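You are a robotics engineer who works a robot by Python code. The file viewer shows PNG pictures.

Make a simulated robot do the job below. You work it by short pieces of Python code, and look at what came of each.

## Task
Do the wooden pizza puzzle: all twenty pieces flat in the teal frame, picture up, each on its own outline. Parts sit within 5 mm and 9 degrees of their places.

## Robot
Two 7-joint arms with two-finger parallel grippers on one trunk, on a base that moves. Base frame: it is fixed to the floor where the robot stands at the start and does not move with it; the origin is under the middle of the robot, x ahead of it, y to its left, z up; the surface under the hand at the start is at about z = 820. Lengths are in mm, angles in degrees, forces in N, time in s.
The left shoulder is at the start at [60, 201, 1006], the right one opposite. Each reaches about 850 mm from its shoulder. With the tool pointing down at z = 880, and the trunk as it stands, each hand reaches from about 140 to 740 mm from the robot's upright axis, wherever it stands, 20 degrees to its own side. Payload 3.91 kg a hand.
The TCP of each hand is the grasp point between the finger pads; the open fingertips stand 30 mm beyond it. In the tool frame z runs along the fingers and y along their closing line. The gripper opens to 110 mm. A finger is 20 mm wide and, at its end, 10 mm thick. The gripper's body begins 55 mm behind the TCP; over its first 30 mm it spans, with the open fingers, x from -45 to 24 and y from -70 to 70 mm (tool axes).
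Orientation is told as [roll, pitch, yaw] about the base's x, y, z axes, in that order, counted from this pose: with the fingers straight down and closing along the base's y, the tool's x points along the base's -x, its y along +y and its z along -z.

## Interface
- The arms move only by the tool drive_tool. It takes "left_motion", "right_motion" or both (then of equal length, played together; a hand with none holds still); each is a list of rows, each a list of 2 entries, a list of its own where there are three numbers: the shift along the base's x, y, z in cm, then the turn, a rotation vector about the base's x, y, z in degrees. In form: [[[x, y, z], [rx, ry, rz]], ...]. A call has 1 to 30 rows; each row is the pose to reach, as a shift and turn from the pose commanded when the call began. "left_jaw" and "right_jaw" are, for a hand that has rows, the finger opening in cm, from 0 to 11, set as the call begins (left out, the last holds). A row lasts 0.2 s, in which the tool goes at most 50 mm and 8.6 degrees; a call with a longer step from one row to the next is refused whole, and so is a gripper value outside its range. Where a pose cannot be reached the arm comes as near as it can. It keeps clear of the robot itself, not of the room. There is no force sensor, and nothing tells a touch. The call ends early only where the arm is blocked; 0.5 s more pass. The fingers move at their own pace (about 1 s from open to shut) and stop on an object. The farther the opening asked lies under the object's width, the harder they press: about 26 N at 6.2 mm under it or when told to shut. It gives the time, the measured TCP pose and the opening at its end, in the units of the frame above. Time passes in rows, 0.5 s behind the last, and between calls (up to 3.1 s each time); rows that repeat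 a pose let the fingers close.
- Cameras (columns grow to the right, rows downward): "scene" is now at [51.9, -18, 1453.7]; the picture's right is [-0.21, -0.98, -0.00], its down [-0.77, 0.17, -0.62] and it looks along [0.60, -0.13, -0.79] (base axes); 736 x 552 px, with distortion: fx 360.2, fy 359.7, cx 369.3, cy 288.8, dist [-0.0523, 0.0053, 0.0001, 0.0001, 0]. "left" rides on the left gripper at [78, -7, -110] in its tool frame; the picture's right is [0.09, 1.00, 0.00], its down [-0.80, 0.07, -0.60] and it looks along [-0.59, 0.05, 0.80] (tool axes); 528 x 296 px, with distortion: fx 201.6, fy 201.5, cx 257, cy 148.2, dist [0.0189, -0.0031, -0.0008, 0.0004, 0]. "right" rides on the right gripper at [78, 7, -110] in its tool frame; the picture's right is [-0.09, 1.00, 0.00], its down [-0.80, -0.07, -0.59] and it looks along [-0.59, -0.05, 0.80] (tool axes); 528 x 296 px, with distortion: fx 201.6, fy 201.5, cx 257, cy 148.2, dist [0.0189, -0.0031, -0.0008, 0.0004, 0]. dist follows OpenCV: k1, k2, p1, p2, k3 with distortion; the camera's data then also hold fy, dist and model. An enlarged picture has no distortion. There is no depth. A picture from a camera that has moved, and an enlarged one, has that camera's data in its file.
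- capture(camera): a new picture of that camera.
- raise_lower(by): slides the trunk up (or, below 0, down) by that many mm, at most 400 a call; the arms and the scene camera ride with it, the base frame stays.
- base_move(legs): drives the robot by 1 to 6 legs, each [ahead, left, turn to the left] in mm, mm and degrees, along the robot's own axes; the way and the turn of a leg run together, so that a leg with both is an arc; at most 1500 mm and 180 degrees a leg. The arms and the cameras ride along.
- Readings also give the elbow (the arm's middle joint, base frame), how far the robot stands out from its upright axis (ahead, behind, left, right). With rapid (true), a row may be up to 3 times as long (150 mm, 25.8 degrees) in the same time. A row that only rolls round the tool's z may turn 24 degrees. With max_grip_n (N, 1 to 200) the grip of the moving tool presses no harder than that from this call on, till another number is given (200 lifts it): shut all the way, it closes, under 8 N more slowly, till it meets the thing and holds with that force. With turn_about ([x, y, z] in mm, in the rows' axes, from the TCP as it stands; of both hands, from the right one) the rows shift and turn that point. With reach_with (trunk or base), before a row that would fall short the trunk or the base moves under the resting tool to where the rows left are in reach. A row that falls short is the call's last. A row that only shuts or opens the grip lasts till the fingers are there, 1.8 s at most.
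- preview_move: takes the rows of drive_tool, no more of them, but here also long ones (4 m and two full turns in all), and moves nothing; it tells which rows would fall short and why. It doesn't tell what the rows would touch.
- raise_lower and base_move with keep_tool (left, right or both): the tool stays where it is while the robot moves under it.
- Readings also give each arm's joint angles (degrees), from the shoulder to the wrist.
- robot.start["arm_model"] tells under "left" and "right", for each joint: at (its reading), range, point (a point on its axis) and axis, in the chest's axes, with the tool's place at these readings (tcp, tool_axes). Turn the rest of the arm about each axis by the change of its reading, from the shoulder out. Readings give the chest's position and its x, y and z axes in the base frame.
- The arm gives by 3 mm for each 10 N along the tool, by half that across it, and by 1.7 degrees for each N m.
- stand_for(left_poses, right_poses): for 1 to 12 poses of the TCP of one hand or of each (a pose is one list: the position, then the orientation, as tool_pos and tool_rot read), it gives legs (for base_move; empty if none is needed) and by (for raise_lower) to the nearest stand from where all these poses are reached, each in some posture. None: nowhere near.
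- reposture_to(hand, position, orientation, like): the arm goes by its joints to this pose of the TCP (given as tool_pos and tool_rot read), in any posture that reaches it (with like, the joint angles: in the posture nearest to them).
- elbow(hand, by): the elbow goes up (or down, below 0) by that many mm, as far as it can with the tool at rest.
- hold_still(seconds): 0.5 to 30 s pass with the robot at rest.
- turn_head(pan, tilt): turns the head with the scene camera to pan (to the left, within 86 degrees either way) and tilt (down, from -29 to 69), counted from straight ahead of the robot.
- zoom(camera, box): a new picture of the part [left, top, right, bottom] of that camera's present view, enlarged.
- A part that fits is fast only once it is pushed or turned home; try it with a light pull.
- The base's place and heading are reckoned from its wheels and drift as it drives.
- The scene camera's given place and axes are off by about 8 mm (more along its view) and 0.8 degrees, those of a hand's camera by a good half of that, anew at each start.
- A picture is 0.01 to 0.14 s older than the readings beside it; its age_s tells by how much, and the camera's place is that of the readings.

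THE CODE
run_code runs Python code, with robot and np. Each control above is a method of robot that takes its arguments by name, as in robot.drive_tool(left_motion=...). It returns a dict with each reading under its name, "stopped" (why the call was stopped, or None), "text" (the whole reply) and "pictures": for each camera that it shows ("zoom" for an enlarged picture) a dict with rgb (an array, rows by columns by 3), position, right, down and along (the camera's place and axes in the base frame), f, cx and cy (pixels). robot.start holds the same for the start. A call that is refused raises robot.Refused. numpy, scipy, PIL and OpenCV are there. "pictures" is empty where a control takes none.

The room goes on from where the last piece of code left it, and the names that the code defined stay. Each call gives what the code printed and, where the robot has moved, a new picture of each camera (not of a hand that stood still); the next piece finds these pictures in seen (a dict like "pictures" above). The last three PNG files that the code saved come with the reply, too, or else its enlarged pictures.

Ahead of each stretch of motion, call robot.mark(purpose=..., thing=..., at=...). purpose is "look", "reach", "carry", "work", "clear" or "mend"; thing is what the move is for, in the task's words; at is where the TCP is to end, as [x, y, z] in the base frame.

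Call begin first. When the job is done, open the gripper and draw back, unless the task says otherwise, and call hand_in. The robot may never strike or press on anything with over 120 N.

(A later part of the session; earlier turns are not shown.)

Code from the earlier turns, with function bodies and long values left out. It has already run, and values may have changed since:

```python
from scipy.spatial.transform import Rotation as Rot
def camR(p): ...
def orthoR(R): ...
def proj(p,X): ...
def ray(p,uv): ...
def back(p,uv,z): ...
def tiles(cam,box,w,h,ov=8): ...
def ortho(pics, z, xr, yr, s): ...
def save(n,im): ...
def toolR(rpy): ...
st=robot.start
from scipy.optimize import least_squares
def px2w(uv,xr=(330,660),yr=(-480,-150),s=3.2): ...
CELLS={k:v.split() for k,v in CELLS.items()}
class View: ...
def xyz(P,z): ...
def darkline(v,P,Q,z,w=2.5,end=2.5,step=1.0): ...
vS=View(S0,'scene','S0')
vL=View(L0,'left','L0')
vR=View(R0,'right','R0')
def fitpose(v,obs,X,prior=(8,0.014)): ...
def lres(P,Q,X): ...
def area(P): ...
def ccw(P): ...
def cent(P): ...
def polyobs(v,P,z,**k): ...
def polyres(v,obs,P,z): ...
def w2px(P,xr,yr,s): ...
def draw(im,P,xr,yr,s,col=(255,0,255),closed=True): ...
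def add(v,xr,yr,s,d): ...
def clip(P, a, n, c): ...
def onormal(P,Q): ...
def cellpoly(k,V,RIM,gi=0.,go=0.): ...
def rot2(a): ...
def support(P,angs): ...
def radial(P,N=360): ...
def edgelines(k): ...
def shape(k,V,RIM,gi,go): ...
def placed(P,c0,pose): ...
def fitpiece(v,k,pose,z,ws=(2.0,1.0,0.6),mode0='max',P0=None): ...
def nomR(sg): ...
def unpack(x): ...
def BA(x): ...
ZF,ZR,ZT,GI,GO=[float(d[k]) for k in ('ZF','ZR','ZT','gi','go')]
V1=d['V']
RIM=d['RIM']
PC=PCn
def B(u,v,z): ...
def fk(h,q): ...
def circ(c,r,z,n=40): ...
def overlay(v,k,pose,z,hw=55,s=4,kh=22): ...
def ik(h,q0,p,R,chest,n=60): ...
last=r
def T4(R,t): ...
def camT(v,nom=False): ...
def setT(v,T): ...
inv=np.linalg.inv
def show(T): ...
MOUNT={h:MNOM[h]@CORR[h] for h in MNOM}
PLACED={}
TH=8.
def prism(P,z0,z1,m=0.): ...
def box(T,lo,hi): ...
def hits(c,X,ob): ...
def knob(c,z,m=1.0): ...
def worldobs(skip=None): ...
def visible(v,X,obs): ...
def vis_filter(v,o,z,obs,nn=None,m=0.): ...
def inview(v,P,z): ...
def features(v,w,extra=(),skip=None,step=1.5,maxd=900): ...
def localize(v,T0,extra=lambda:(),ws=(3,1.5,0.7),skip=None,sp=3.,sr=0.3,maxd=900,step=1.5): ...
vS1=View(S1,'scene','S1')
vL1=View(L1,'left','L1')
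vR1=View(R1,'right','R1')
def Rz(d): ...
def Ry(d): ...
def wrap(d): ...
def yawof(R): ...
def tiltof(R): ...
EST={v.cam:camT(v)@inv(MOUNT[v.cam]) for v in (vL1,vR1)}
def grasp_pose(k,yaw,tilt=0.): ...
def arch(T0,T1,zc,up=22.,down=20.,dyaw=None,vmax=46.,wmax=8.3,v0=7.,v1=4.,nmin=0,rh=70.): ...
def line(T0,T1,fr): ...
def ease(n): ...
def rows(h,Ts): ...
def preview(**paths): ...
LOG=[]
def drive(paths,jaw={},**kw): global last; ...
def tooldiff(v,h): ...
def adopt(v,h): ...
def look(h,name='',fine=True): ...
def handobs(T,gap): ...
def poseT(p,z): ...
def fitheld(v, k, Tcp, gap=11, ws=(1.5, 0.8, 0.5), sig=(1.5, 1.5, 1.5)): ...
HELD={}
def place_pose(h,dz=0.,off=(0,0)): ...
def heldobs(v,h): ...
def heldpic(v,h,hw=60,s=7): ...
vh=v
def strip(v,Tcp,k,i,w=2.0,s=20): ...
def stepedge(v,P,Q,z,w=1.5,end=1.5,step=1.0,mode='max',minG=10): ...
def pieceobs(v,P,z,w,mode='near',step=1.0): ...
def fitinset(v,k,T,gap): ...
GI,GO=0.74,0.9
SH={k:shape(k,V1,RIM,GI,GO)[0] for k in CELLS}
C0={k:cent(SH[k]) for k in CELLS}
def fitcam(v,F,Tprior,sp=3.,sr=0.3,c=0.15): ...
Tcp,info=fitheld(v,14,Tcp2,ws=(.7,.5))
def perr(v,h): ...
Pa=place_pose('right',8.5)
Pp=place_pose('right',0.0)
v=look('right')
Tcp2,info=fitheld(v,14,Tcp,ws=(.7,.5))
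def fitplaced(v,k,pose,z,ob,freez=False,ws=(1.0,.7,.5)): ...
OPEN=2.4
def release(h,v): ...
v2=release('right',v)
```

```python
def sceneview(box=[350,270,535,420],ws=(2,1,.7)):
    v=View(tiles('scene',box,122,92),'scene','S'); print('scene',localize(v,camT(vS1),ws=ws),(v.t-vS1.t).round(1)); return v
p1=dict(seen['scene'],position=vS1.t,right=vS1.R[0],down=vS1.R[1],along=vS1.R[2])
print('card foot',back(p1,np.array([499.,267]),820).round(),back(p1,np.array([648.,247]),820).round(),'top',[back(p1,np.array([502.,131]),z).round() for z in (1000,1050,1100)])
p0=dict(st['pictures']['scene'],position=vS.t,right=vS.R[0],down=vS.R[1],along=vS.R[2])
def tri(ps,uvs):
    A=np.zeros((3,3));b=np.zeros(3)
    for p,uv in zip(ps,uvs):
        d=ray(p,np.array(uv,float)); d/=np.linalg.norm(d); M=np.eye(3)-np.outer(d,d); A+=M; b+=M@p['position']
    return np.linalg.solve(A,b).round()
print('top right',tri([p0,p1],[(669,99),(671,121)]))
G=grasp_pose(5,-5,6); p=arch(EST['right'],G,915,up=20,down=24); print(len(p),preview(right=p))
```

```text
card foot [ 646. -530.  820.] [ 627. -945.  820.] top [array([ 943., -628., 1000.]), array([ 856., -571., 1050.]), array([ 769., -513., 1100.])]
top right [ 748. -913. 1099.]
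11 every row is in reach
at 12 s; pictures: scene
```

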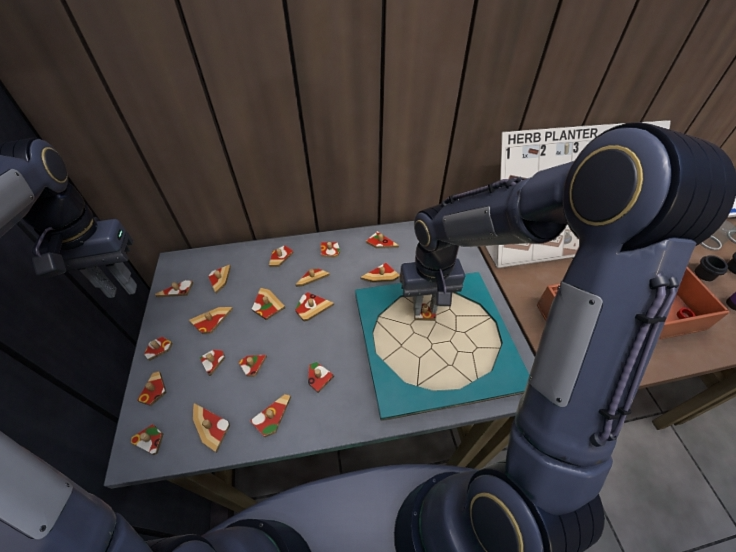

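```python
def goto_piece(h,k,yaw,tilt=0.,dz=0.5,dyaw=None,zc=915,other=None,up=20):
    G=grasp_pose(k,yaw,tilt); G[2,3]+=dz
    p=arch(EST[h],G,zc,up=up,down=24,dyaw=dyaw,v1=2.)
    t=preview(**{h:p}); assert t.startswith('every row'),t
    robot.mark(purpose='reach',thing=f'pizza piece {k}',at=G[:3,3].round().tolist())
    drive({h:p})
    v=look(h); print(localize(v,EST[h]@MOUNT[h],lambda:handobs(camT(v)@inv(MOUNT[h]),OPEN*10),ws=(4,2.5,1.2,.7),maxd=380),tooldiff(v,h),np.sqrt(np.diag(v.cov)).round(2))
    adopt(v,h)
    Tcp,info=fitheld(v,k,inv(camT(v))@poseT(PC[k],ZT),OPEN*10,ws=(.8,.6)); print(info); v.Tcp=Tcp
    kn=MOUNT[h]@Tcp@[0,0,9,1]; tips=[(EST[h]@[sx*10,0,30,1])[2]-ZT for sx in (-1,1)]
    print('knob mid in tool',kn[:3].round(1),'tips over piece',np.round(tips,1))
    return v
v=goto_piece('right',5,0,6)
save('a.png',overlay(v,5,PC[5],ZT,hw=60,s=6,kh=18))
vs=sceneview(); ob=[knob(PLACED[14]['c'],ZF+TH)]
for z in (ZF+8,ZF+7): 
    print(z,[( (fitplaced(q,14,PLACED[14],z,ob+e)[0]['c']-C0[14]).round(2)) for q,e in ((vs,[]),(v2,handobs(camT(v2)@inv(MOUNT['right']),24)))])
save('b.png',overlay(vs,14,PLACED[14],ZF+TH,hw=45,s=8,kh=18))
```

```text
right t 14.2 stop None read-est [ 1.4 -1.5  0.3] rot [0.0, -6.0, -0.2] w 24.1 q [8.6, 60.5, -5.4, 41.0, -14.6, 69.0, -7.5] el [450.9, -386.8, 1149.5] chest z 1007.0
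["right joints allow a turn about the tool's z of: [190.0, -170.0]"]
(204, 0.055) (array([-1.8 , -0.78, -0.15]), array([-0.03,  0.01, -0.23])) [0.34 0.33 0.41 0.25 0.5  0.33]
held d=[ 0.17 -0.16  0.03] sd=[0.07 0.07 0.23] n=[14, 94, 2, 40, 17, 84] med=0.04 per-edge=[-0.25, 0.01, -0.04, 0.01, -0.01]
knob mid in tool [-1.8  0.6 25.1] tips over piece [4.9 2.9]
scene (1524, 0.046) [ 1.3  1.3 -0.4]
837.5517727690426 [array([-0.48,  0.31]), array([-0.29,  0.32])]
836.5517727690426 [array([ 0.17, -0.04]), array([0.13, 0.1 ])]
at 14 s; pictures: scene, right, a.png, b.png
```

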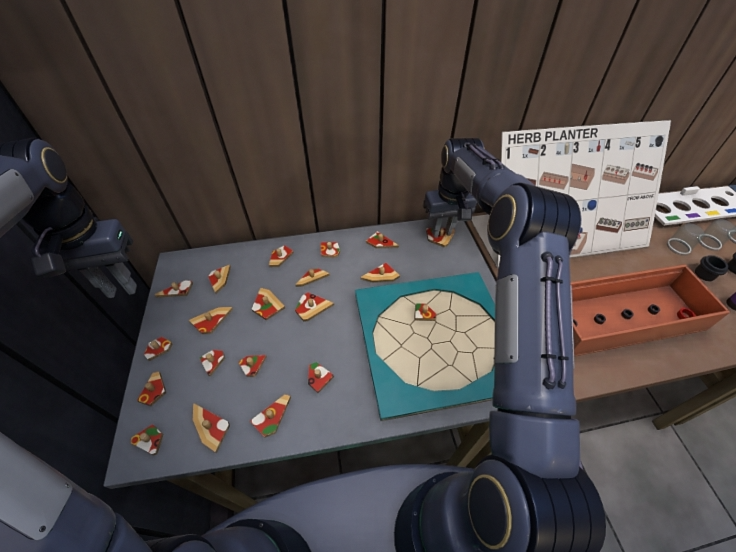

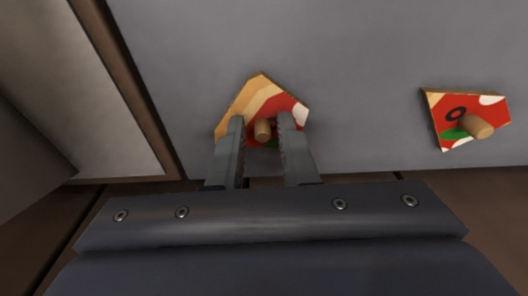

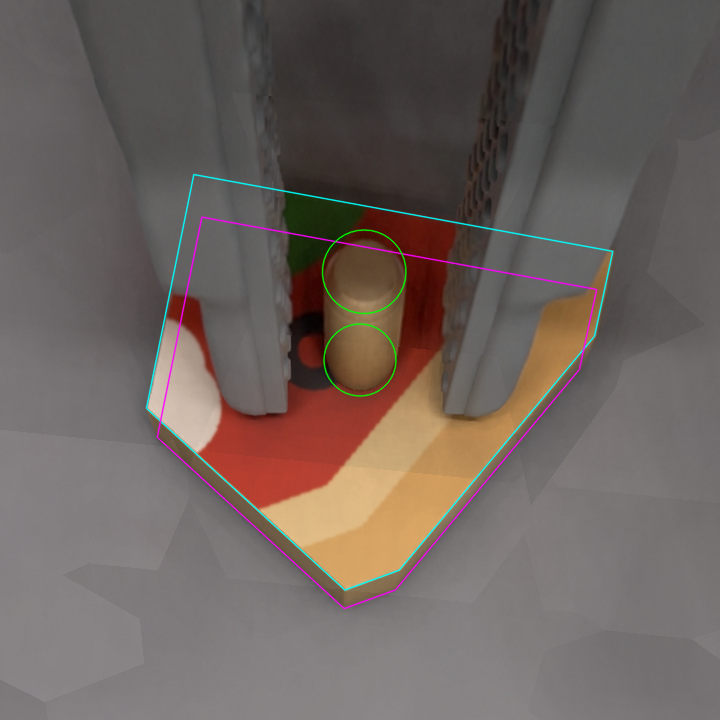

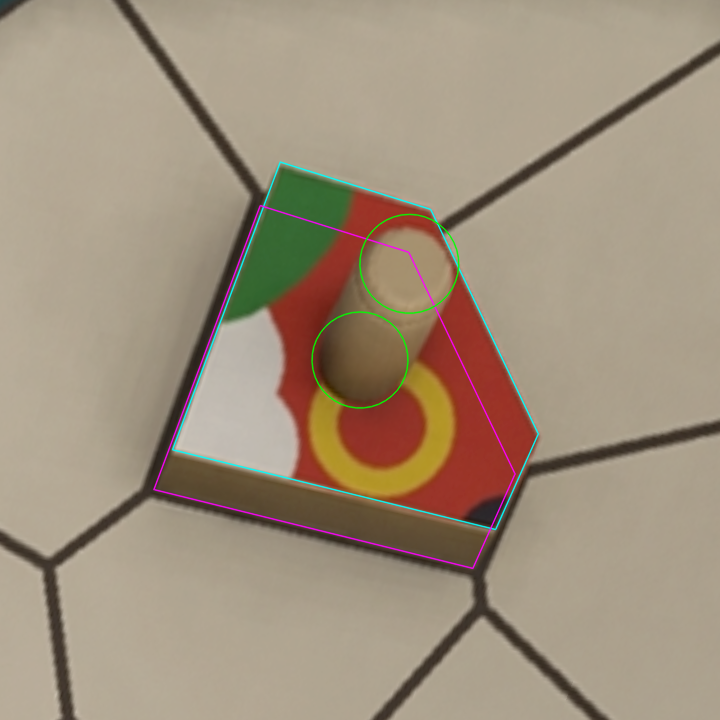

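```python
TH=7.1
PLACED[14]=fitplaced(vs,14,PLACED[14],ZF+TH,[knob(PLACED[14]['c'],ZF+TH)])[0]
def sdist(P,X):
    N=np.array([onormal(P[i],P[(i+1)%len(P)]) for i in range(len(P))]); return (X@N.T-(N*P).sum(1)).max(1)
def boundary(P,n=8): return np.concatenate([P[i]+np.linspace(0,1,n,endpoint=False)[:,None]*(P[(i+1)%len(P)]-P[i]) for i in range(len(P))])
def gaps(k,pose,future=False):
    P=placed(SH[k],C0[k],pose); X=boundary(P); g={'rim':-sdist(RIM,X)}
    for j in CELLS:
        if j==k or np.linalg.norm(C0[j]-C0[k])>110 or (j not in PLACED and not future): continue
        Q=placed(SH[j],C0[j],PLACED[j]) if j in PLACED else SH[j]
        g[j]=np.r_[sdist(Q,X),sdist(P,Q)]
    return g
def mingaps(k,pose,future=False): return {j:round(float(a.min()),2) for j,a in gaps(k,pose,future).items() if a.min()<3.5}
from scipy.optimize import minimize
def bestpose(k,future,lam):
    po=lambda x:dict(c=C0[k]+x[:2],a=np.radians(x[2]))
    def f(x):
        g=gaps(k,po(x),future); return sum(np.exp(-(np.sort(a)[:4]+(0.35 if (future and j=='rim') else 0))/0.45).mean() for j,a in g.items())+lam*(x[0]**2+x[1]**2+3*x[2]**2)
    return po(minimize(f,np.zeros(3),method='Nelder-Mead',options=dict(initial_simplex=np.r_[np.zeros((1,3)),np.eye(3)*.3],xatol=.01,fatol=1e-5)).x)
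def tool_for(h,pose,dz):
    k,Tcp=HELD[h]; return poseT(pose,ZF+TH+dz)@inv(MOUNT[h]@Tcp)
def pose_of(T): return dict(c=T[:2,3].copy(),a=np.arctan2(T[1,0],T[0,0]))
def fmt(k,p): return np.r_[p['c']-C0[k],np.degrees(p['a'])].round(2)
def grip(h,k,v):
    drive({h:[EST[h]]},{h:0.6}); assert 9.5<last[h+'_grip_width']<12.5
    v2=View(tiles(h,[135,30,385,175],88,49,3),h); setT(v2,camT(v))
    Tcp,info=fitheld(v2,k,v.Tcp,ws=(2.5,1.2,.7,.5)); print(info); HELD[h]=(k,Tcp); del PC[k]; return v2
def measure(h,ws=(2.5,1.2,.7)):
    k,Tcp=HELD[h]; v=look(h)
    print(localize(v,EST[h]@MOUNT[h],lambda:heldobs(v,h),ws=ws,maxd=330),tooldiff(v,h),np.sqrt(np.diag(v.cov)).round(2),{j:q for j,q in v.dp.items() if np.abs(q).max()>.25})
    Tcp,info=fitheld(v,k,Tcp,ws=(.8,.5),sig=(.3,.3,.5)); print(info); HELD[h]=(k,Tcp); adopt(v,h)
    print('piece off',perr(v,h),'gaps',mingaps(k,pose_of(camT(v)@Tcp))); return v
def carry(h,dyaw=None,zc=925):
    k,Tcp=HELD[h]; ins=bestpose(k,False,0.08); H=tool_for(h,ins,12)
    if dyaw is not None: d=wrap(yawof(H[:3,:3])-yawof(EST[h][:3,:3])); dyaw=d+360*round((dyaw-d)/360)
    p=arch(EST[h],H,zc,up=22,down=16,dyaw=dyaw,v1=2.)
    t=preview(**{h:p}); assert t.startswith('every row'),t
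    robot.mark(purpose='carry',thing=f'pizza piece {k}',at=tool_for(h,ins,0)[:3,3].round().tolist())
    drive({h:p}); return measure(h,(4,2.5,1.2,.7))
def lower(h):
    k,Tcp=HELD[h]; ins=bestpose(k,False,0.08); fin=bestpose(k,True,0.15); print('ins',fmt(k,ins),mingaps(k,ins),'fin',fmt(k,fin),mingaps(k,fin,True))
    mid=dict(c=(ins['c']+fin['c'])/2,a=(ins['a']+fin['a'])/2)
    drive({h:[tool_for(h,ins,10.),tool_for(h,ins,7.),tool_for(h,mid,3.),tool_for(h,fin,0.8),tool_for(h,fin,0.2)]})
    v=measure(h,(1.5,.7)); v.fin=fin; print('max corner off',verr(v,h)); return v
def verr(v,h):
    k,Tcp=HELD[h]; return np.linalg.norm(placed(SH[k],C0[k],pose_of(camT(v)@Tcp))-placed(SH[k],C0[k],v.fin),axis=1).max().round(2)
vg=grip('right',5,v); v=carry('right')
save('a.png',heldpic(v,'right'))
```

```text
right t 15.1 stop None read-est [ 3.4 -0.7  0.6] rot [0.0, -5.9, -0.2] w 10.6 q [8.6, 60.6, -5.4, 40.8, -14.6, 69.3, -7.5] el [452.5, -388.8, 1145.8] chest z 1007.0
["right joints allow a turn about the tool's z of: [190.0, -170.0]"]
held d=[ 0.18 -0.71  0.19] sd=[0.07 0.06 0.19] n=[14, 96, 23, 32, 48, 84] med=0.03 per-edge=[-0.12, -0.01, -0.04, -0.03, -0.06, 0.01]
right t 18.0 stop None read-est [ 2.7 -1.8 -0.3] rot [0.1, -6.0, 27.9] w 10.6 q [14.9, 12.7, -5.0, 118.8, -21.1, 39.3, -33.2] el [233.6, -419.5, 1310.3] chest z 1006.8
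["right joints allow a turn about the tool's z of: [280.0, -150.0]"]
(594, 0.039) (array([ 0.72, -0.32, -0.01]), array([-0.01, -0.03,  0.07])) [0.08 0.05 0.08 0.06 0.08 0.04] {}
held d=[-0.03 -0.01  0.04] sd=[0.07 0.07 0.19] n=[14, 96, 23, 33, 49, 84] med=0.05 per-edge=[-0.26, -0.24, -0.02, -0.09, -0.1, 0.01]
piece off (array([ 0.83,  0.21, 11.99]), array([-0.01, -0.03,  0.11])) gaps {'rim': 0.89}
at 18 s; pictures: scene, right, a.png
```

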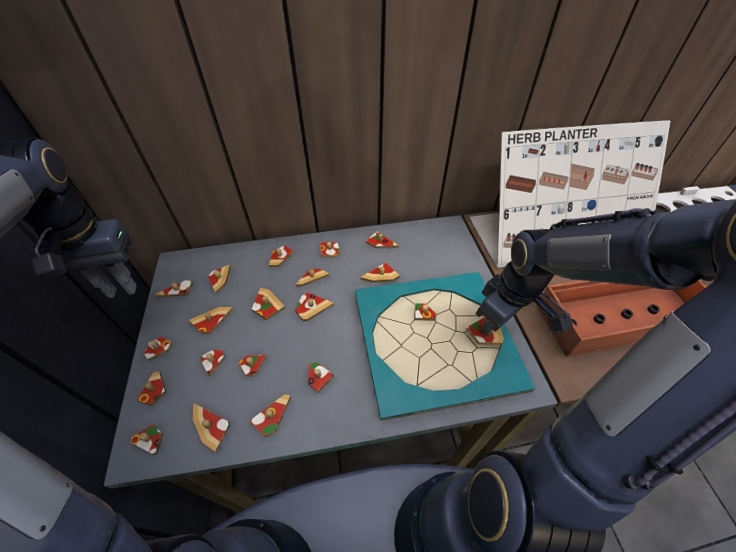

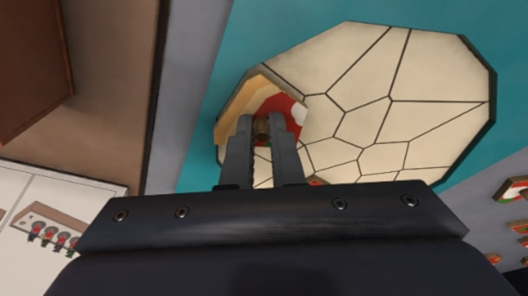

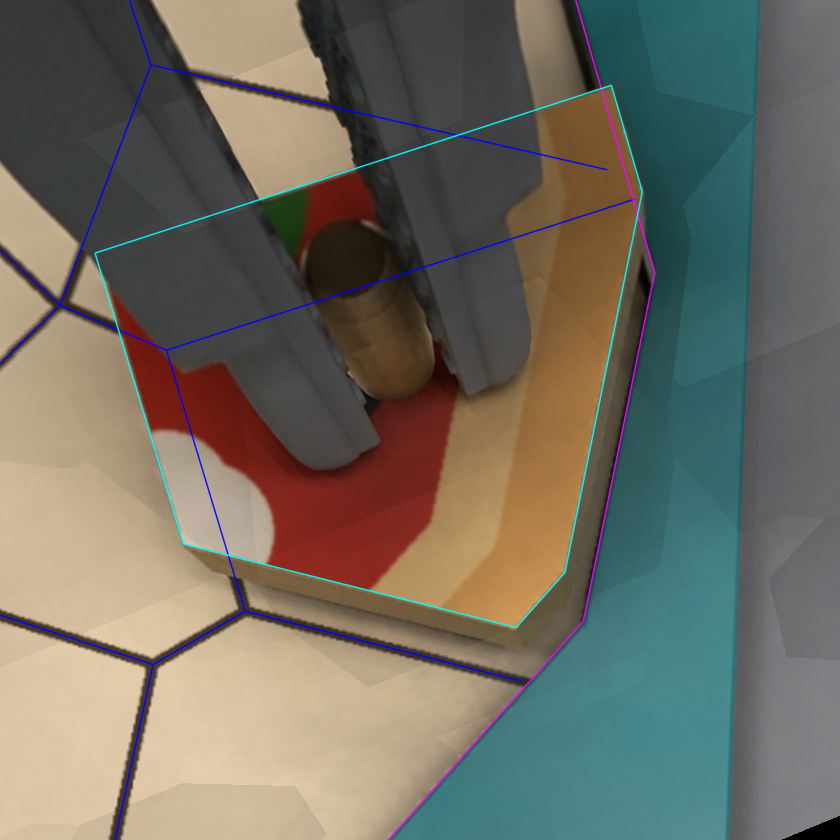

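```python
v=lower('right')
save('a.png',heldpic(v,'right'))
```

```text
ins [0.13 0.54 0.  ] {'rim': 1.39} fin [0. 0. 0.] {'rim': 0.9, 4: 1.48, 6: 1.48, 16: 1.48}
right t 19.3 stop None read-est [ 3.8  0.4 -0.4] rot [0.1, -6.0, 27.9] w 10.6 q [15.1, 14.4, -5.3, 119.4, -21.7, 37.1, -32.6] el [239.7, -423.5, 1306.1] chest z 1006.8
["right joints allow a turn about the tool's z of: [280.0, -150.0]"]
(518, 0.042) (array([1.02, 1.9 , 0.36]), array([-0.02,  0.04,  0.09])) [0.12 0.05 0.09 0.06 0.12 0.07] {}
held d=[ 0.01  0.01 -0.04] sd=[0.07 0.08 0.2 ] n=[14, 96, 23, 33, 49, 84] med=0.05 per-edge=[-0.25, -0.27, 0.02, -0.11, -0.09, 0.01]
piece off (array([1.  , 1.9 , 0.55]), array([-0.02,  0.04,  0.05])) gaps {'rim': 2.46}
max corner off 2.19
at 19 s; pictures: scene, right, a.png
```

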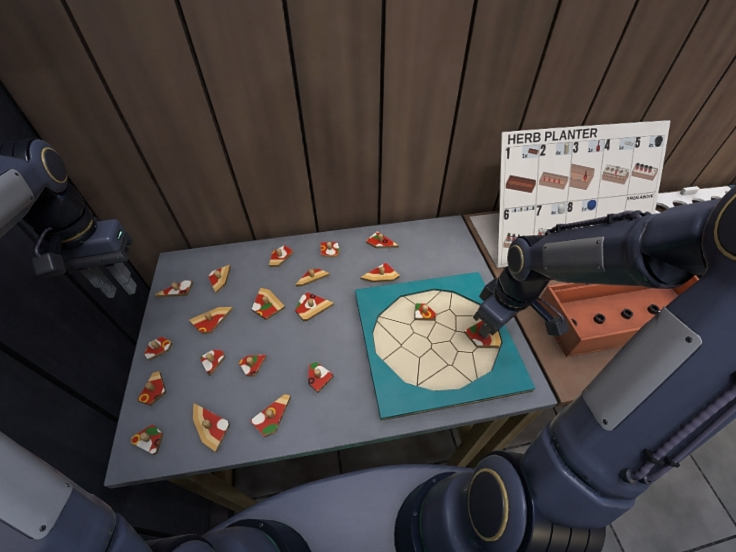

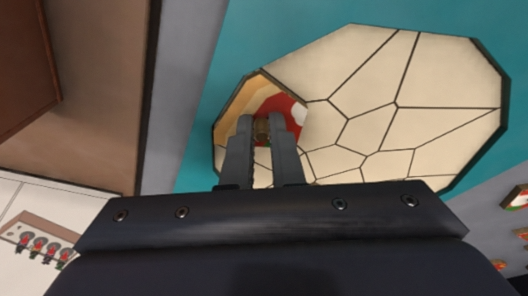

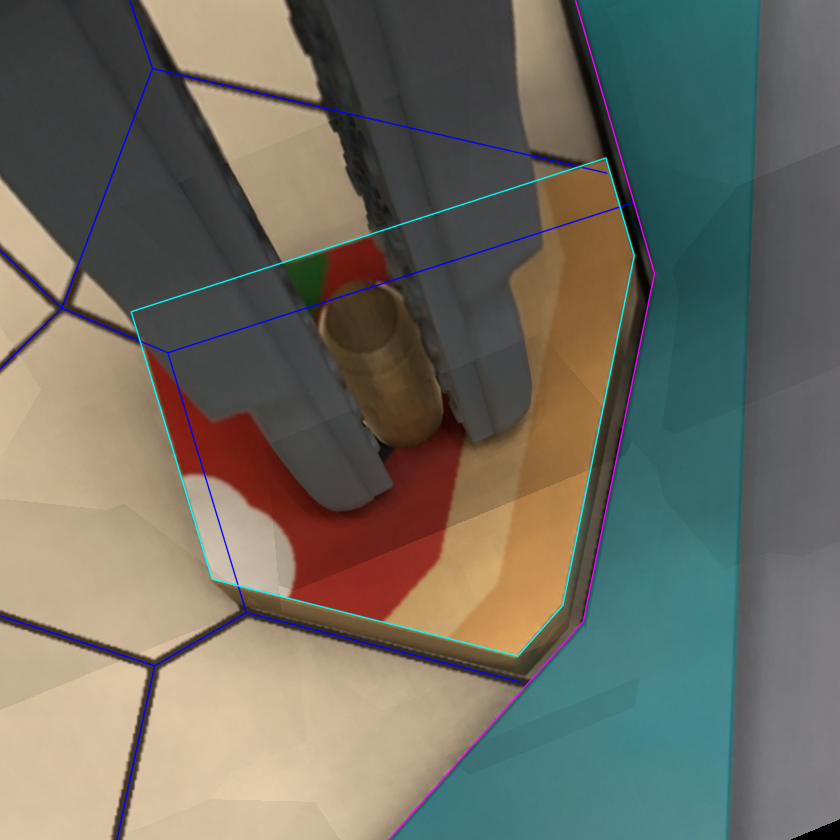

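```python
def quick(h,ws=(1.5,.7)):
    v=View(tiles(h,[10,0,518,190],176,99,6),h); r=localize(v,EST[h]@MOUNT[h],lambda:heldobs(v,h) if h in HELD else handobs(camT(v)@inv(MOUNT[h]),OPEN*10),ws=ws,maxd=330); print(r,tooldiff(v,h)); return v
q=quick('right')
r=robot.hold_still(seconds=0.5); print(r['time'],r['right_tool_pos'],r['right_joint angles'])
q=quick('right')
save('a.png',np.zeros((8,8,3),np.uint8))
```

```text
(518, 0.038) (array([ 0.01,  0.14, -0.05]), array([-0.01, -0.06,  0.  ]))
19.8 [472.8, -416.1, 870.2] [15.1, 14.4, -5.3, 119.4, -21.7, 37.0, -32.6]
(519, 0.039) (array([ 0.04,  0.14, -0.05]), array([ 0.02, -0.07,  0.02]))
at 20 s; pictures: scene, a.png
```

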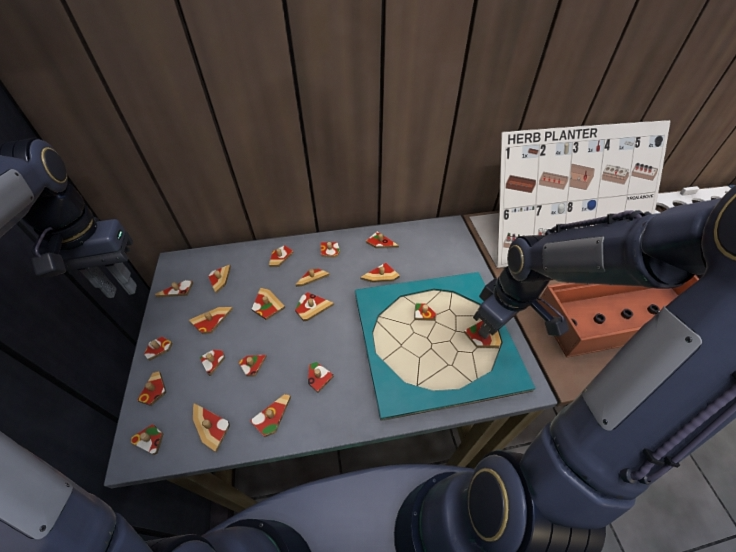

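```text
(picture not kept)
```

```python
cum=np.zeros(3)
for h,Te,Tt,r in LOG:
    d=Tt[:3,3]-Te[:3,3]; cum+=d; q=r[h+'_joint angles']
    f=fk(h,q)[0]+np.array([102.7,-88.4,1006.]); 
    print(r['time'],'d',d.round(2),'cum',cum.round(2),'read-true',(np.array(r[h+'_tool_pos'])-Tt[:3,3]).round(1),'fk-true',(f-Tt[:3,3]).round(1),r['robot x, y, heading'],r['chest position'],r['chest axes'][0],r['chest axes'][2],r['left_tool_pos'])
```

```text
5.0 d [-1.81  0.35  1.98] cum [-1.81  0.35  1.98] read-true [ 3.1 -2.1  0.4] fk-true [ 1.  -0.5  2.2] [98.2, -87.4, 0.0] [103.4, -87.3, 1007.0] [1.0, -0.0006, -0.0023] [0.0023, 0.0001, 1.0] [599.4, 225.1, 1021.6]
9.3 d [ 0.71  0.66 -0.58] cum [-1.1   1.02  1.4 ] read-true [ 2.5 -1.2  0.2] fk-true [ 1.1 -1.5  1.7] [98.2, -87.4, 0.0] [103.1, -87.2, 1007.0] [1.0, -0.0007, -0.002] [0.002, 0.0002, 1.0] [599.6, 225.1, 1021.5]
10.3 d [ 0.12 -0.52  0.08] cum [-0.98  0.5   1.48] read-true [ 3.4 -1.5 -1. ] fk-true [ 1.4 -1.3  2. ] [98.2, -87.4, 0.0] [103.1, -87.2, 1007.0] [1.0, -0.0006, -0.002] [0.002, 0.0002, 1.0] [599.6, 225.1, 1021.5]
10.7 d [ 0.12 -0.26 -0.41] cum [-0.86  0.24  1.08] read-true [ 2.1 -0.1 -1.4] fk-true [ 1.3 -1.1  1.8] [98.2, -87.4, 0.0] [103.1, -87.2, 1007.0] [1.0, -0.0006, -0.002] [0.002, 0.0002, 1.0] [599.6, 225.1, 1021.5]
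11.5 d [-0.08  0.41  0.37] cum [-0.94  0.65  1.45] read-true [ 2.1 -0.1 -1.5] fk-true [ 0.8 -1.1  1.7] [98.2, -87.4, 0.0] [103.1, -87.2, 1007.0] [1.0, -0.0006, -0.002] [0.002, 0.0002, 1.0] [599.6, 225.1, 1021.5]
14.2 d [-1.8  -0.78 -0.15] cum [-2.74 -0.12  1.3 ] read-true [ 3.2 -0.8  0.4] fk-true [ 1.9 -0.6  3.2] [98.2, -87.4, 0.0] [103.7, -87.4, 1007.0] [1.0, -0.0006, -0.0026] [0.0026, -0.0001, 1.0] [599.6, 224.9, 1021.6]
18.0 d [ 0.72 -0.32 -0.01] cum [-2.02 -0.44  1.3 ] read-true [ 1.9 -1.5 -0.3] fk-true [ 1.5 -1.3  1.4] [98.2, -87.4, 0.0] [104.2, -88.0, 1006.8] [1.0, -0.0007, -0.0017] [0.0017, -0.0002, 1.0] [599.1, 225.2, 1021.7]
19.3 d [1.02 1.9  0.36] cum [-1.    1.46  1.65] read-true [ 2.7 -1.5 -0.7] fk-true [ 1.3 -1.3  1.2] [98.2, -87.4, 0.0] [104.2, -88.0, 1006.8] [1.0, -0.0006, -0.0017] [0.0017, -0.0001, 1.0] [599.0, 225.2, 1021.7]
at 20 s; pictures: none, as the robot has not moved
```

```python
def nudge(h,v,dz=0.1,gain=1.0):
    k,Tcp=HELD[h]; T=camT(v)@Tcp; fin=v.fin; p=pose_of(T)
    Rr=Rz(np.degrees(fin['a']-p['a'])*gain); tgt=T[:3,3]+gain*(np.r_[fin['c'],ZF+TH+dz]-T[:3,3])
    T1=T4(Rr@EST[h][:3,:3],tgt+Rr@(EST[h][:3,3]-T[:3,3]))
    drive({h:line(EST[h],T1,[.7,1])}); v2=measure(h,(1.5,.7)); v2.fin=fin; print('max corner off',verr(v2,h)); return v2
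v=nudge('right',v)
save('a.png',heldpic(v,'right'))
```

```text
right t 20.5 stop None read-est [ 1.9 -2.6  0.9] rot [0.1, -6.0, 27.9] w 10.6 q [15.4, 14.1, -5.4, 119.6, -21.6, 37.0, -33.1] el [240.8, -424.9, 1307.2] chest z 1006.7
["right joints allow a turn about the tool's z of: [280.0, -150.0]"]
(490, 0.04) (array([-0.85,  0.  ,  0.65]), array([ 0.01, -0.07,  0.07])) [0.12 0.05 0.09 0.06 0.12 0.07] {}
held d=[ 0.01  0.04 -0.15] sd=[0.08 0.07 0.21] n=[14, 96, 23, 33, 49, 84] med=0.06 per-edge=[-0.26, -0.2, 0.01, -0.17, -0.08, 0.0]
piece off (array([-0.8 ,  0.05,  0.76]), array([-0.01, -0.04, -0.09])) gaps {'rim': 0.41}
max corner off 0.85
at 21 s; pictures: scene, a.png
```

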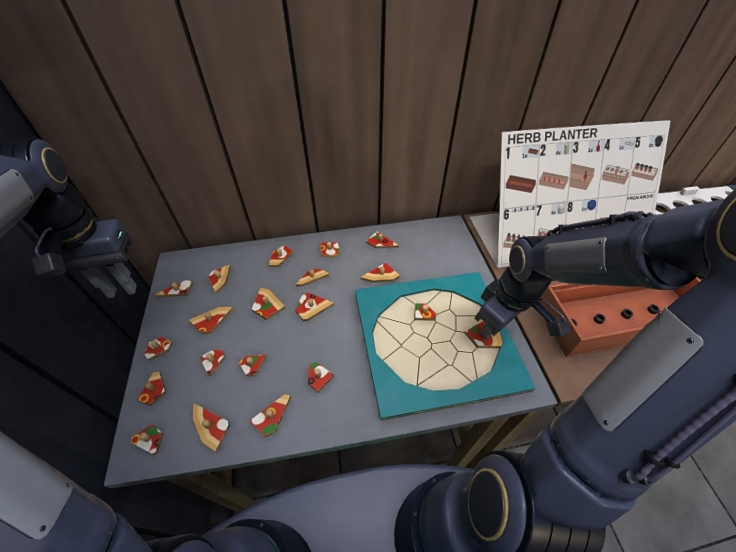

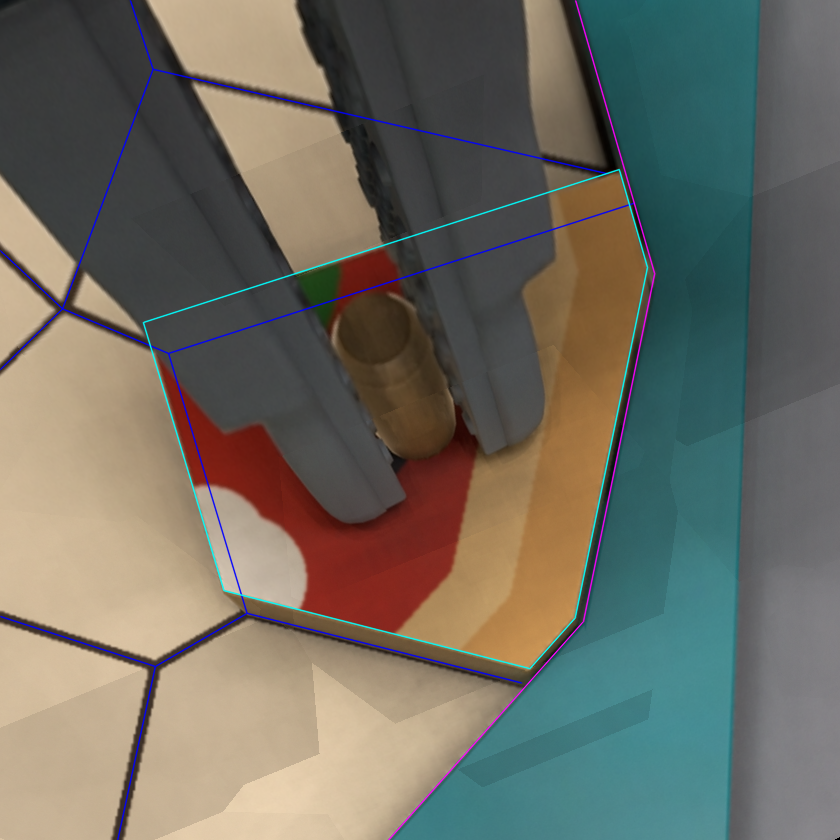

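```python
CEN=C0[20]
def layout(k):
    if k==20: return np.zeros(2)
    d=C0[k]-CEN; return d/np.linalg.norm(d)*(0.35 if k<=13 else 0.7)
def finpose(k):
    po=lambda x:dict(c=C0[k]+x[:2],a=np.radians(x[2]))
    def f(x):
        g=gaps(k,po(x)); return sum(np.exp(-(np.sort(a)[:4]+(0.2 if j=='rim' else 0))/0.35).mean() for j,a in g.items())+0.5*(((x[:2]-layout(k))**2).sum()+2*x[2]**2)
    return po(minimize(f,np.zeros(3),method='Nelder-Mead',options=dict(initial_simplex=np.r_[np.zeros((1,3)),np.eye(3)*.3],xatol=.01,fatol=1e-5)).x)
def inspose(k):
    po=lambda x:dict(c=C0[k]+x[:2],a=np.radians(x[2]))
    def f(x):
        g=gaps(k,po(x)); return sum(np.exp(-np.sort(a)[:4]/0.7).mean() for j,a in g.items())+0.008*(x[0]**2+x[1]**2+6*x[2]**2)
    return po(minimize(f,np.zeros(3),method='Nelder-Mead',options=dict(initial_simplex=np.r_[np.zeros((1,3)),np.eye(3)*.5],xatol=.01,fatol=1e-6)).x)
ORDER=[11,10,13,1,12,2,9,18,3,6,8,4,7,19,15,16,17,20]
keep=dict(PLACED); PLACED[5]=pose_of(camT(v)@HELD['right'][1])
for k in ORDER:
    i_,f_=inspose(k),finpose(k); print(k,'ins',fmt(k,i_),mingaps(k,i_),'fin',fmt(k,f_),mingaps(k,f_)); PLACED[k]=f_
PLACED.clear(); PLACED.update(keep)
def release(h,v):
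    k,Tcp=HELD[h]; p0=pose_of(camT(v)@Tcp)
    robot.mark(purpose='clear',thing=f'pizza piece {k}',at=EST[h][:3,3].round().tolist())
    drive({h:[EST[h]]},{h:OPEN})
    PLACED[k]=p0; del HELD[h]
    v2=look(h); hb=lambda:handobs(camT(v2)@inv(MOUNT[h]),OPEN*10)
    print(localize(v2,camT(v),lambda:hb()+[knob(p0['c'],ZF+TH),prism(placed(SH[k],C0[k],p0),ZF-1,ZF+TH,1.)],ws=(1.5,1.0,.7),skip=k,maxd=330),tooldiff(v2,h),{j:q for j,q in v2.dp.items() if np.abs(q).max()>.25})
    ob=hb()+[knob(p0['c'],ZF+TH)]
    PLACED[k],info=fitplaced(v2,k,p0,ZF+TH,ob,ws=(1.5,1.,.7,.5)); print(info,'| free z',fitplaced(v2,k,PLACED[k],ZF+TH,ob,True,ws=(.6,))[1][:70])
    print('PLACED',k,fmt(k,PLACED[k]),mingaps(k,PLACED[k],True)); adopt(v2,h)
    return v2
v2=release('right',v)
v=goto_piece('right',11,28,0)
save('a.png',overlay(v,11,PC[11],ZT,hw=60,s=6,kh=18))
```

```text
11 ins [-0.01 -1.93 -0.  ] {'rim': 2.59} fin [ 0.    0.15 -0.  ] {'rim': 0.75}
10 ins [ 0.26 -2.56  0.03] {'rim': 2.41, 11: 2.51} fin [-0.11  0.12 -0.  ] {'rim': 0.74, 11: 1.59}
13 ins [-2.27  1.36  0.12] {'rim': 1.7, 14: 1.93} fin [ 0.11  0.15 -0.  ] {'rim': 0.73, 14: 1.58}
1 ins [-0.62 -1.53 -0.6 ] {'rim': 1.12, 13: 2.44, 14: 1.21} fin [ 0.19 -0.02  0.  ] {'rim': 0.71, 13: 1.66, 14: 1.56}
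12 ins [-1.9  -1.77 -0.  ] {'rim': 3.37, 11: 2.31, 13: 2.25} fin [ 0.02  0.15 -0.  ] {'rim': 0.76, 11: 1.49, 13: 1.56}
2 ins [-2.18 -1.94 -0.  ] {'rim': 2.17, 14: 2.2} fin [ 0.14 -0.09 -0.  ] {'rim': 0.74, 1: 1.56, 14: 1.53}
9 ins [-0.49 -1.28 -0.  ] {10: 2.92} fin [-0.3   0.16 -0.  ] {10: 1.51}
18 ins [ 1.   -1.82 -0.  ] {9: 1.7, 11: 2.95, 12: 1.78} fin [-0.16  0.5  -0.  ] {9: 1.76, 10: 1.16, 11: 1.22, 12: 1.43}
3 ins [-2.7   0.49 -0.14] {'rim': 2.15, 2: 2.2} fin [ 0.09 -0.15 -0.  ] {'rim': 0.73, 2: 1.56}
6 ins [-0.17  3.67 -0.21] {'rim': 1.76, 5: 1.76} fin [-0.25 -0.07 -0.05] {'rim': 0.65, 5: 0.9}
8 ins [ 1.06 -2.78  0.2 ] {'rim': 1.2, 9: 1.19, 10: 2.06} fin [-0.45 -0.04  0.13] {'rim': 0.41, 9: 1.63, 10: 0.28}
4 ins [-0.41  2.25 -0.04] {'rim': 3.18, 3: 2.48, 5: 2.5} fin [-0.01 -0.16 -0.01] {'rim': 0.75, 3: 1.56, 5: 2.13}
7 ins [2.47 0.42 0.  ] {'rim': 3.39, 6: 2.51, 8: 2.48} fin [-0.13 -0.05 -0.01] {'rim': 0.76, 6: 1.5, 8: 1.56}
19 ins [-1.21 -2.05  0.01] {14: 2.23, 18: 2.31} fin [ 0.31  0.42 -0.  ] {12: 1.25, 13: 1.16, 14: 1.34, 18: 1.89}
15 ins [-1.12  0.17 -0.01] {2: 2.65, 3: 2.16, 4: 1.39, 14: 1.8, 19: 1.64} fin [ 0.44 -0.35 -0.  ] {2: 1.24, 3: 1.18, 4: 1.46, 14: 1.62, 19: 2.25}
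16 ins [ 0.69  2.2  -0.01] {4: 1.75, 5: 3.09, 6: 3.43, 7: 1.58, 15: 2.11} fin [-0.38 -0.34 -0.02] {4: 1.75, 5: 0.96, 6: 1.23, 7: 1.34, 15: 1.86}
17 ins [ 0.7  -0.01 -0.01] {7: 2.04, 8: 2.51, 9: 2.09, 16: 1.53, 18: 1.56} fin [-0.57  0.06 -0.  ] {7: 1.28, 8: 1.3, 9: 1.45, 16: 1.92, 18: 2.06}
20 ins [ 0.11  0.03 -0.  ] {4: 1.73, 15: 1.98, 16: 2.08, 17: 2.16, 18: 2.01, 19: 1.9} fin [0. 0. 0.] {4: 1.79, 15: 2.04, 16: 1.99, 17: 2.05, 18: 2.0, 19: 1.99}
right t 21.3 stop None read-est [ 2.9 -3.  -0.9] rot [0.1, -6.0, 27.9] w 23.9 q [15.4, 14.2, -5.4, 119.5, -21.6, 36.9, -33.1] el [240.8, -424.9, 1307.2] chest z 1006.8
["right joints allow a turn about the tool's z of: [280.0, -150.0]"]
(465, 0.037) (array([ 0.03,  0.03, -0.74]), array([-0.01,  0.07, -0.02])) {}
d=[ 0.35  0.18 -0.05  0.  ] sd=[0.05 0.07 0.18 0.  ] n=[14, 96, 8, 54, 16, 84] med=0.06 | free z d=[-0.1  -0.11  0.01  0.17] sd=[0.11 0.08 0.18 0.17] n=[14, 96, 8, 53,
PLACED 5 [-0.45  0.23 -0.13] {'rim': 0.79, 4: 1.76, 6: 0.93, 16: 1.09}
right t 24.3 stop None read-est [ 1.7 -1.3  0.1] rot [-0.1, -0.4, 27.7] w 23.9 q [-5.3, 50.7, 1.6, 72.4, -24.4, 61.1, -8.7] el [420.1, -341.3, 1212.9] chest z 1006.0
["right joints allow a turn about the tool's z of: [220.0, -180.0]"]
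(227, 0.046) (array([ 0.51, -1.33, -0.02]), array([-0.12, -0.18, -0.37])) [0.33 0.39 0.44 0.42 0.58 0.18]
held d=[-0.02  0.01 -0.01] sd=[0.09 0.06 0.14] n=[51, 82, 32, 55, 0, 57] med=0.05 per-edge=[0.03, -0.29, 0.01, -0.0, -0.04]
knob mid in tool [-0.1  1.5 24. ] tips over piece [3. 3.]
at 24 s; pictures: scene, right, a.png
```

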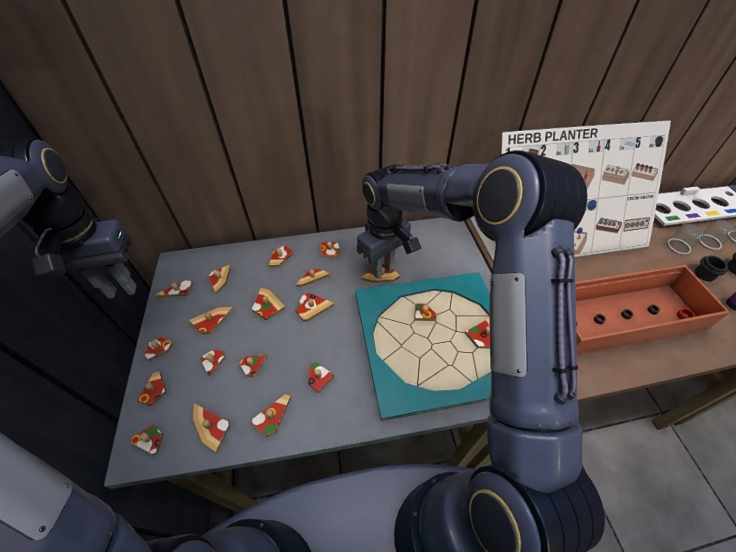

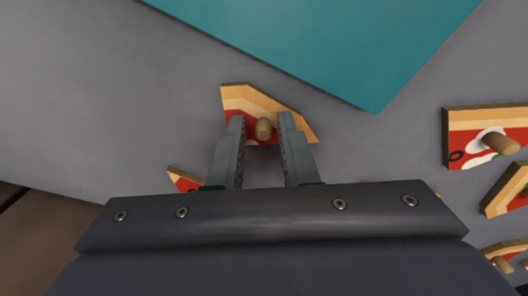

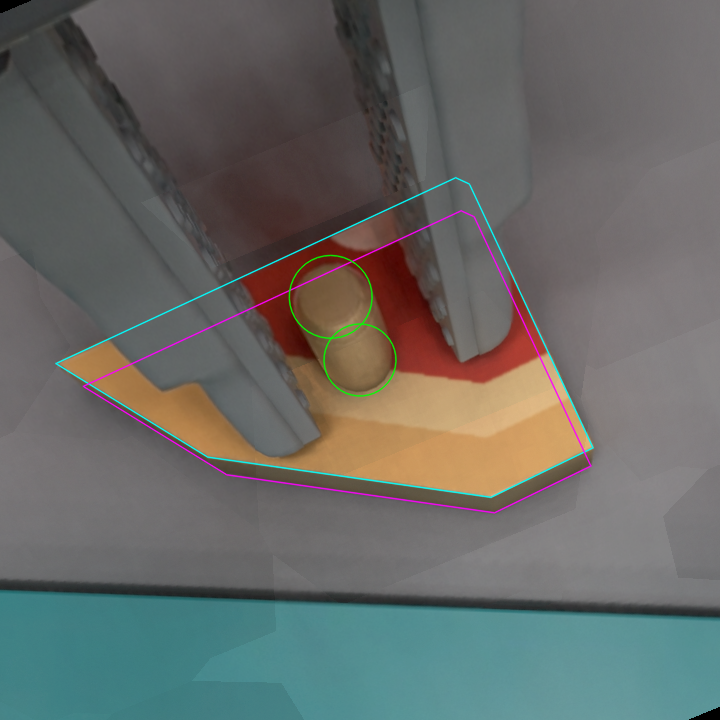

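```python
def sdist(P,X):
    D=np.roll(P,-1,0)-P; L2=(D*D).sum(1); N=np.c_[D[:,1],-D[:,0]]/np.sqrt(L2)[:,None]
    s=(X@N.T-(N*P).sum(1)).max(1); W=X[:,None,:]-P[None]; t=np.clip((W*D).sum(-1)/L2,0,1)
    return np.where(s>0,np.linalg.norm(W-t[...,None]*D,axis=-1).min(1),s)
def finpose(k):
    po=lambda x:dict(c=C0[k]+x[:2],a=np.radians(x[2]))
    def f(x):
        g=gaps(k,po(x)); return sum(np.exp(-(np.sort(a)[:4]+(0.35 if j=='rim' else 0))/0.35).mean() for j,a in g.items())+0.7*(((x[:2]-layout(k))**2).sum()+2*x[2]**2)
    return po(minimize(f,np.zeros(3),method='Nelder-Mead',options=dict(initial_simplex=np.r_[np.zeros((1,3)),np.eye(3)*.3],xatol=.01,fatol=1e-5)).x)
def carry(h,dyaw=None,zc=925,hov=12):
    k,Tcp=HELD[h]; ins=inspose(k); H=tool_for(h,ins,hov)
    if dyaw is not None: d=wrap(yawof(H[:3,:3])-yawof(EST[h][:3,:3])); dyaw=d+360*round((dyaw-d)/360)
    p=arch(EST[h],H,zc,up=22,down=28-hov,dyaw=dyaw,v1=2.)
    t=preview(**{h:p}); assert t.startswith('every row'),t
    robot.mark(purpose='carry',thing=f'pizza piece {k}',at=tool_for(h,finpose(k),0)[:3,3].round().tolist())
    drive({h:p}); return measure(h,(4,2.5,1.2,.7))
def lower(h):
    k,Tcp=HELD[h]; ins=inspose(k); fin=finpose(k); print('ins',fmt(k,ins),mingaps(k,ins),'fin',fmt(k,fin),mingaps(k,fin))
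    mix=lambda u:dict(c=ins['c']*(1-u)+fin['c']*u,a=ins['a']*(1-u)+fin['a']*u)
    drive({h:[tool_for(h,ins,9.),tool_for(h,ins,4.),tool_for(h,mix(.35),1.5),tool_for(h,mix(.85),0.6),tool_for(h,fin,0.3)]})
    v=measure(h,(2.5,1.2,.7)); v.fin=fin; print('max corner off',verr(v,h)); return v
def drive(paths,jaw={},**kw):
    global last
    a={h+'_motion':rows(h,T) for h,T in paths.items()}; a.update({h+'_jaw':j for h,j in jaw.items()})
    last=r=robot.drive_tool(**a,**kw)
    for h,T in paths.items():
        EST[h]=T[-1].copy()
        print('>>',h,'t',r['time'],'rows',len(T),'stop',r['stopped'],'read-est',(np.array(r[h+'_tool_pos'])-EST[h][:3,3]).round(1),'yaw',r[h+'_tool_rot'][2],'w',r[h+'_grip_width'],'q',np.round(r[h+'_joint angles']).astype(int).tolist(),'el',np.round(r[h+'_elbow']))
    odd=[l for l in r['text'].split('\n') if l.split(':')[0] not in robot.start and 'joints allow' not in l]
    if odd: print(odd)
    assert r['stopped'] is None
    return r
vg=grip('right',11,v); v=carry('right'); v=lower('right')
save('a.png',heldpic(v,'right'))
```

```text
>> right t 25.2 rows 1 stop None read-est [1.1 0.4 0.5] yaw 27.7 w 10.5 q [-5, 51, 2, 72, -24, 61, -9] el [ 420. -341. 1217.]
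held d=[-1.41 -0.53  0.06] sd=[0.1  0.07 0.14] n=[54, 90, 32, 67, 0, 43] med=0.07 per-edge=[-0.03, -0.3, -0.0, -0.03, -0.08]
>> right t 28.4 rows 14 stop None read-est [ 2.7  0.4 -0.8] yaw -59.4 w 10.5 q [-32, 30, -19, 113, -15, 44, 85] el [ 305. -308. 1315.]
(533, 0.052) (array([-0.04,  1.35, -0.54]), array([-0.02, -0.02,  0.52])) [0.13 0.07 0.08 0.09 0.11 0.06] {}
held d=[ 0.13 -0.28 -0.1 ] sd=[0.1  0.07 0.15] n=[54, 90, 32, 67, 0, 44] med=0.06 per-edge=[-0.04, -0.05, 0.27, -0.06, -0.47]
piece off (array([ 0.09, -0.87, 11.46]), array([-0.02, -0.02,  0.42])) gaps {'rim': 1.3}
ins [-0.01 -1.93 -0.  ] {'rim': 2.59} fin [0.01 0.24 0.  ] {'rim': 0.66}
>> right t 29.5 rows 5 stop None read-est [ 3.6 -0.4 -0.2] yaw -59.9 w 10.5 q [-31, 32, -19, 113, -14, 42, 86] el [ 317. -301. 1307.]
(461, 0.052) (array([ 0.23, -0.69,  0.8 ]), array([-0.12,  0.02, -0.04])) [0.14 0.07 0.08 0.09 0.12 0.07] {}
held d=[ 0.03 -0.02  0.  ] sd=[0.1  0.07 0.15] n=[54, 90, 32, 67, 0, 37] med=0.05 per-edge=[-0.03, -0.02, 0.3, -0.05, -0.49]
piece off (array([ 0.26, -0.54,  1.1 ]), array([-0.12,  0.02, -0.03])) gaps {'rim': 1.25}
max corner off 0.85
at 30 s; pictures: scene, right, a.png
```

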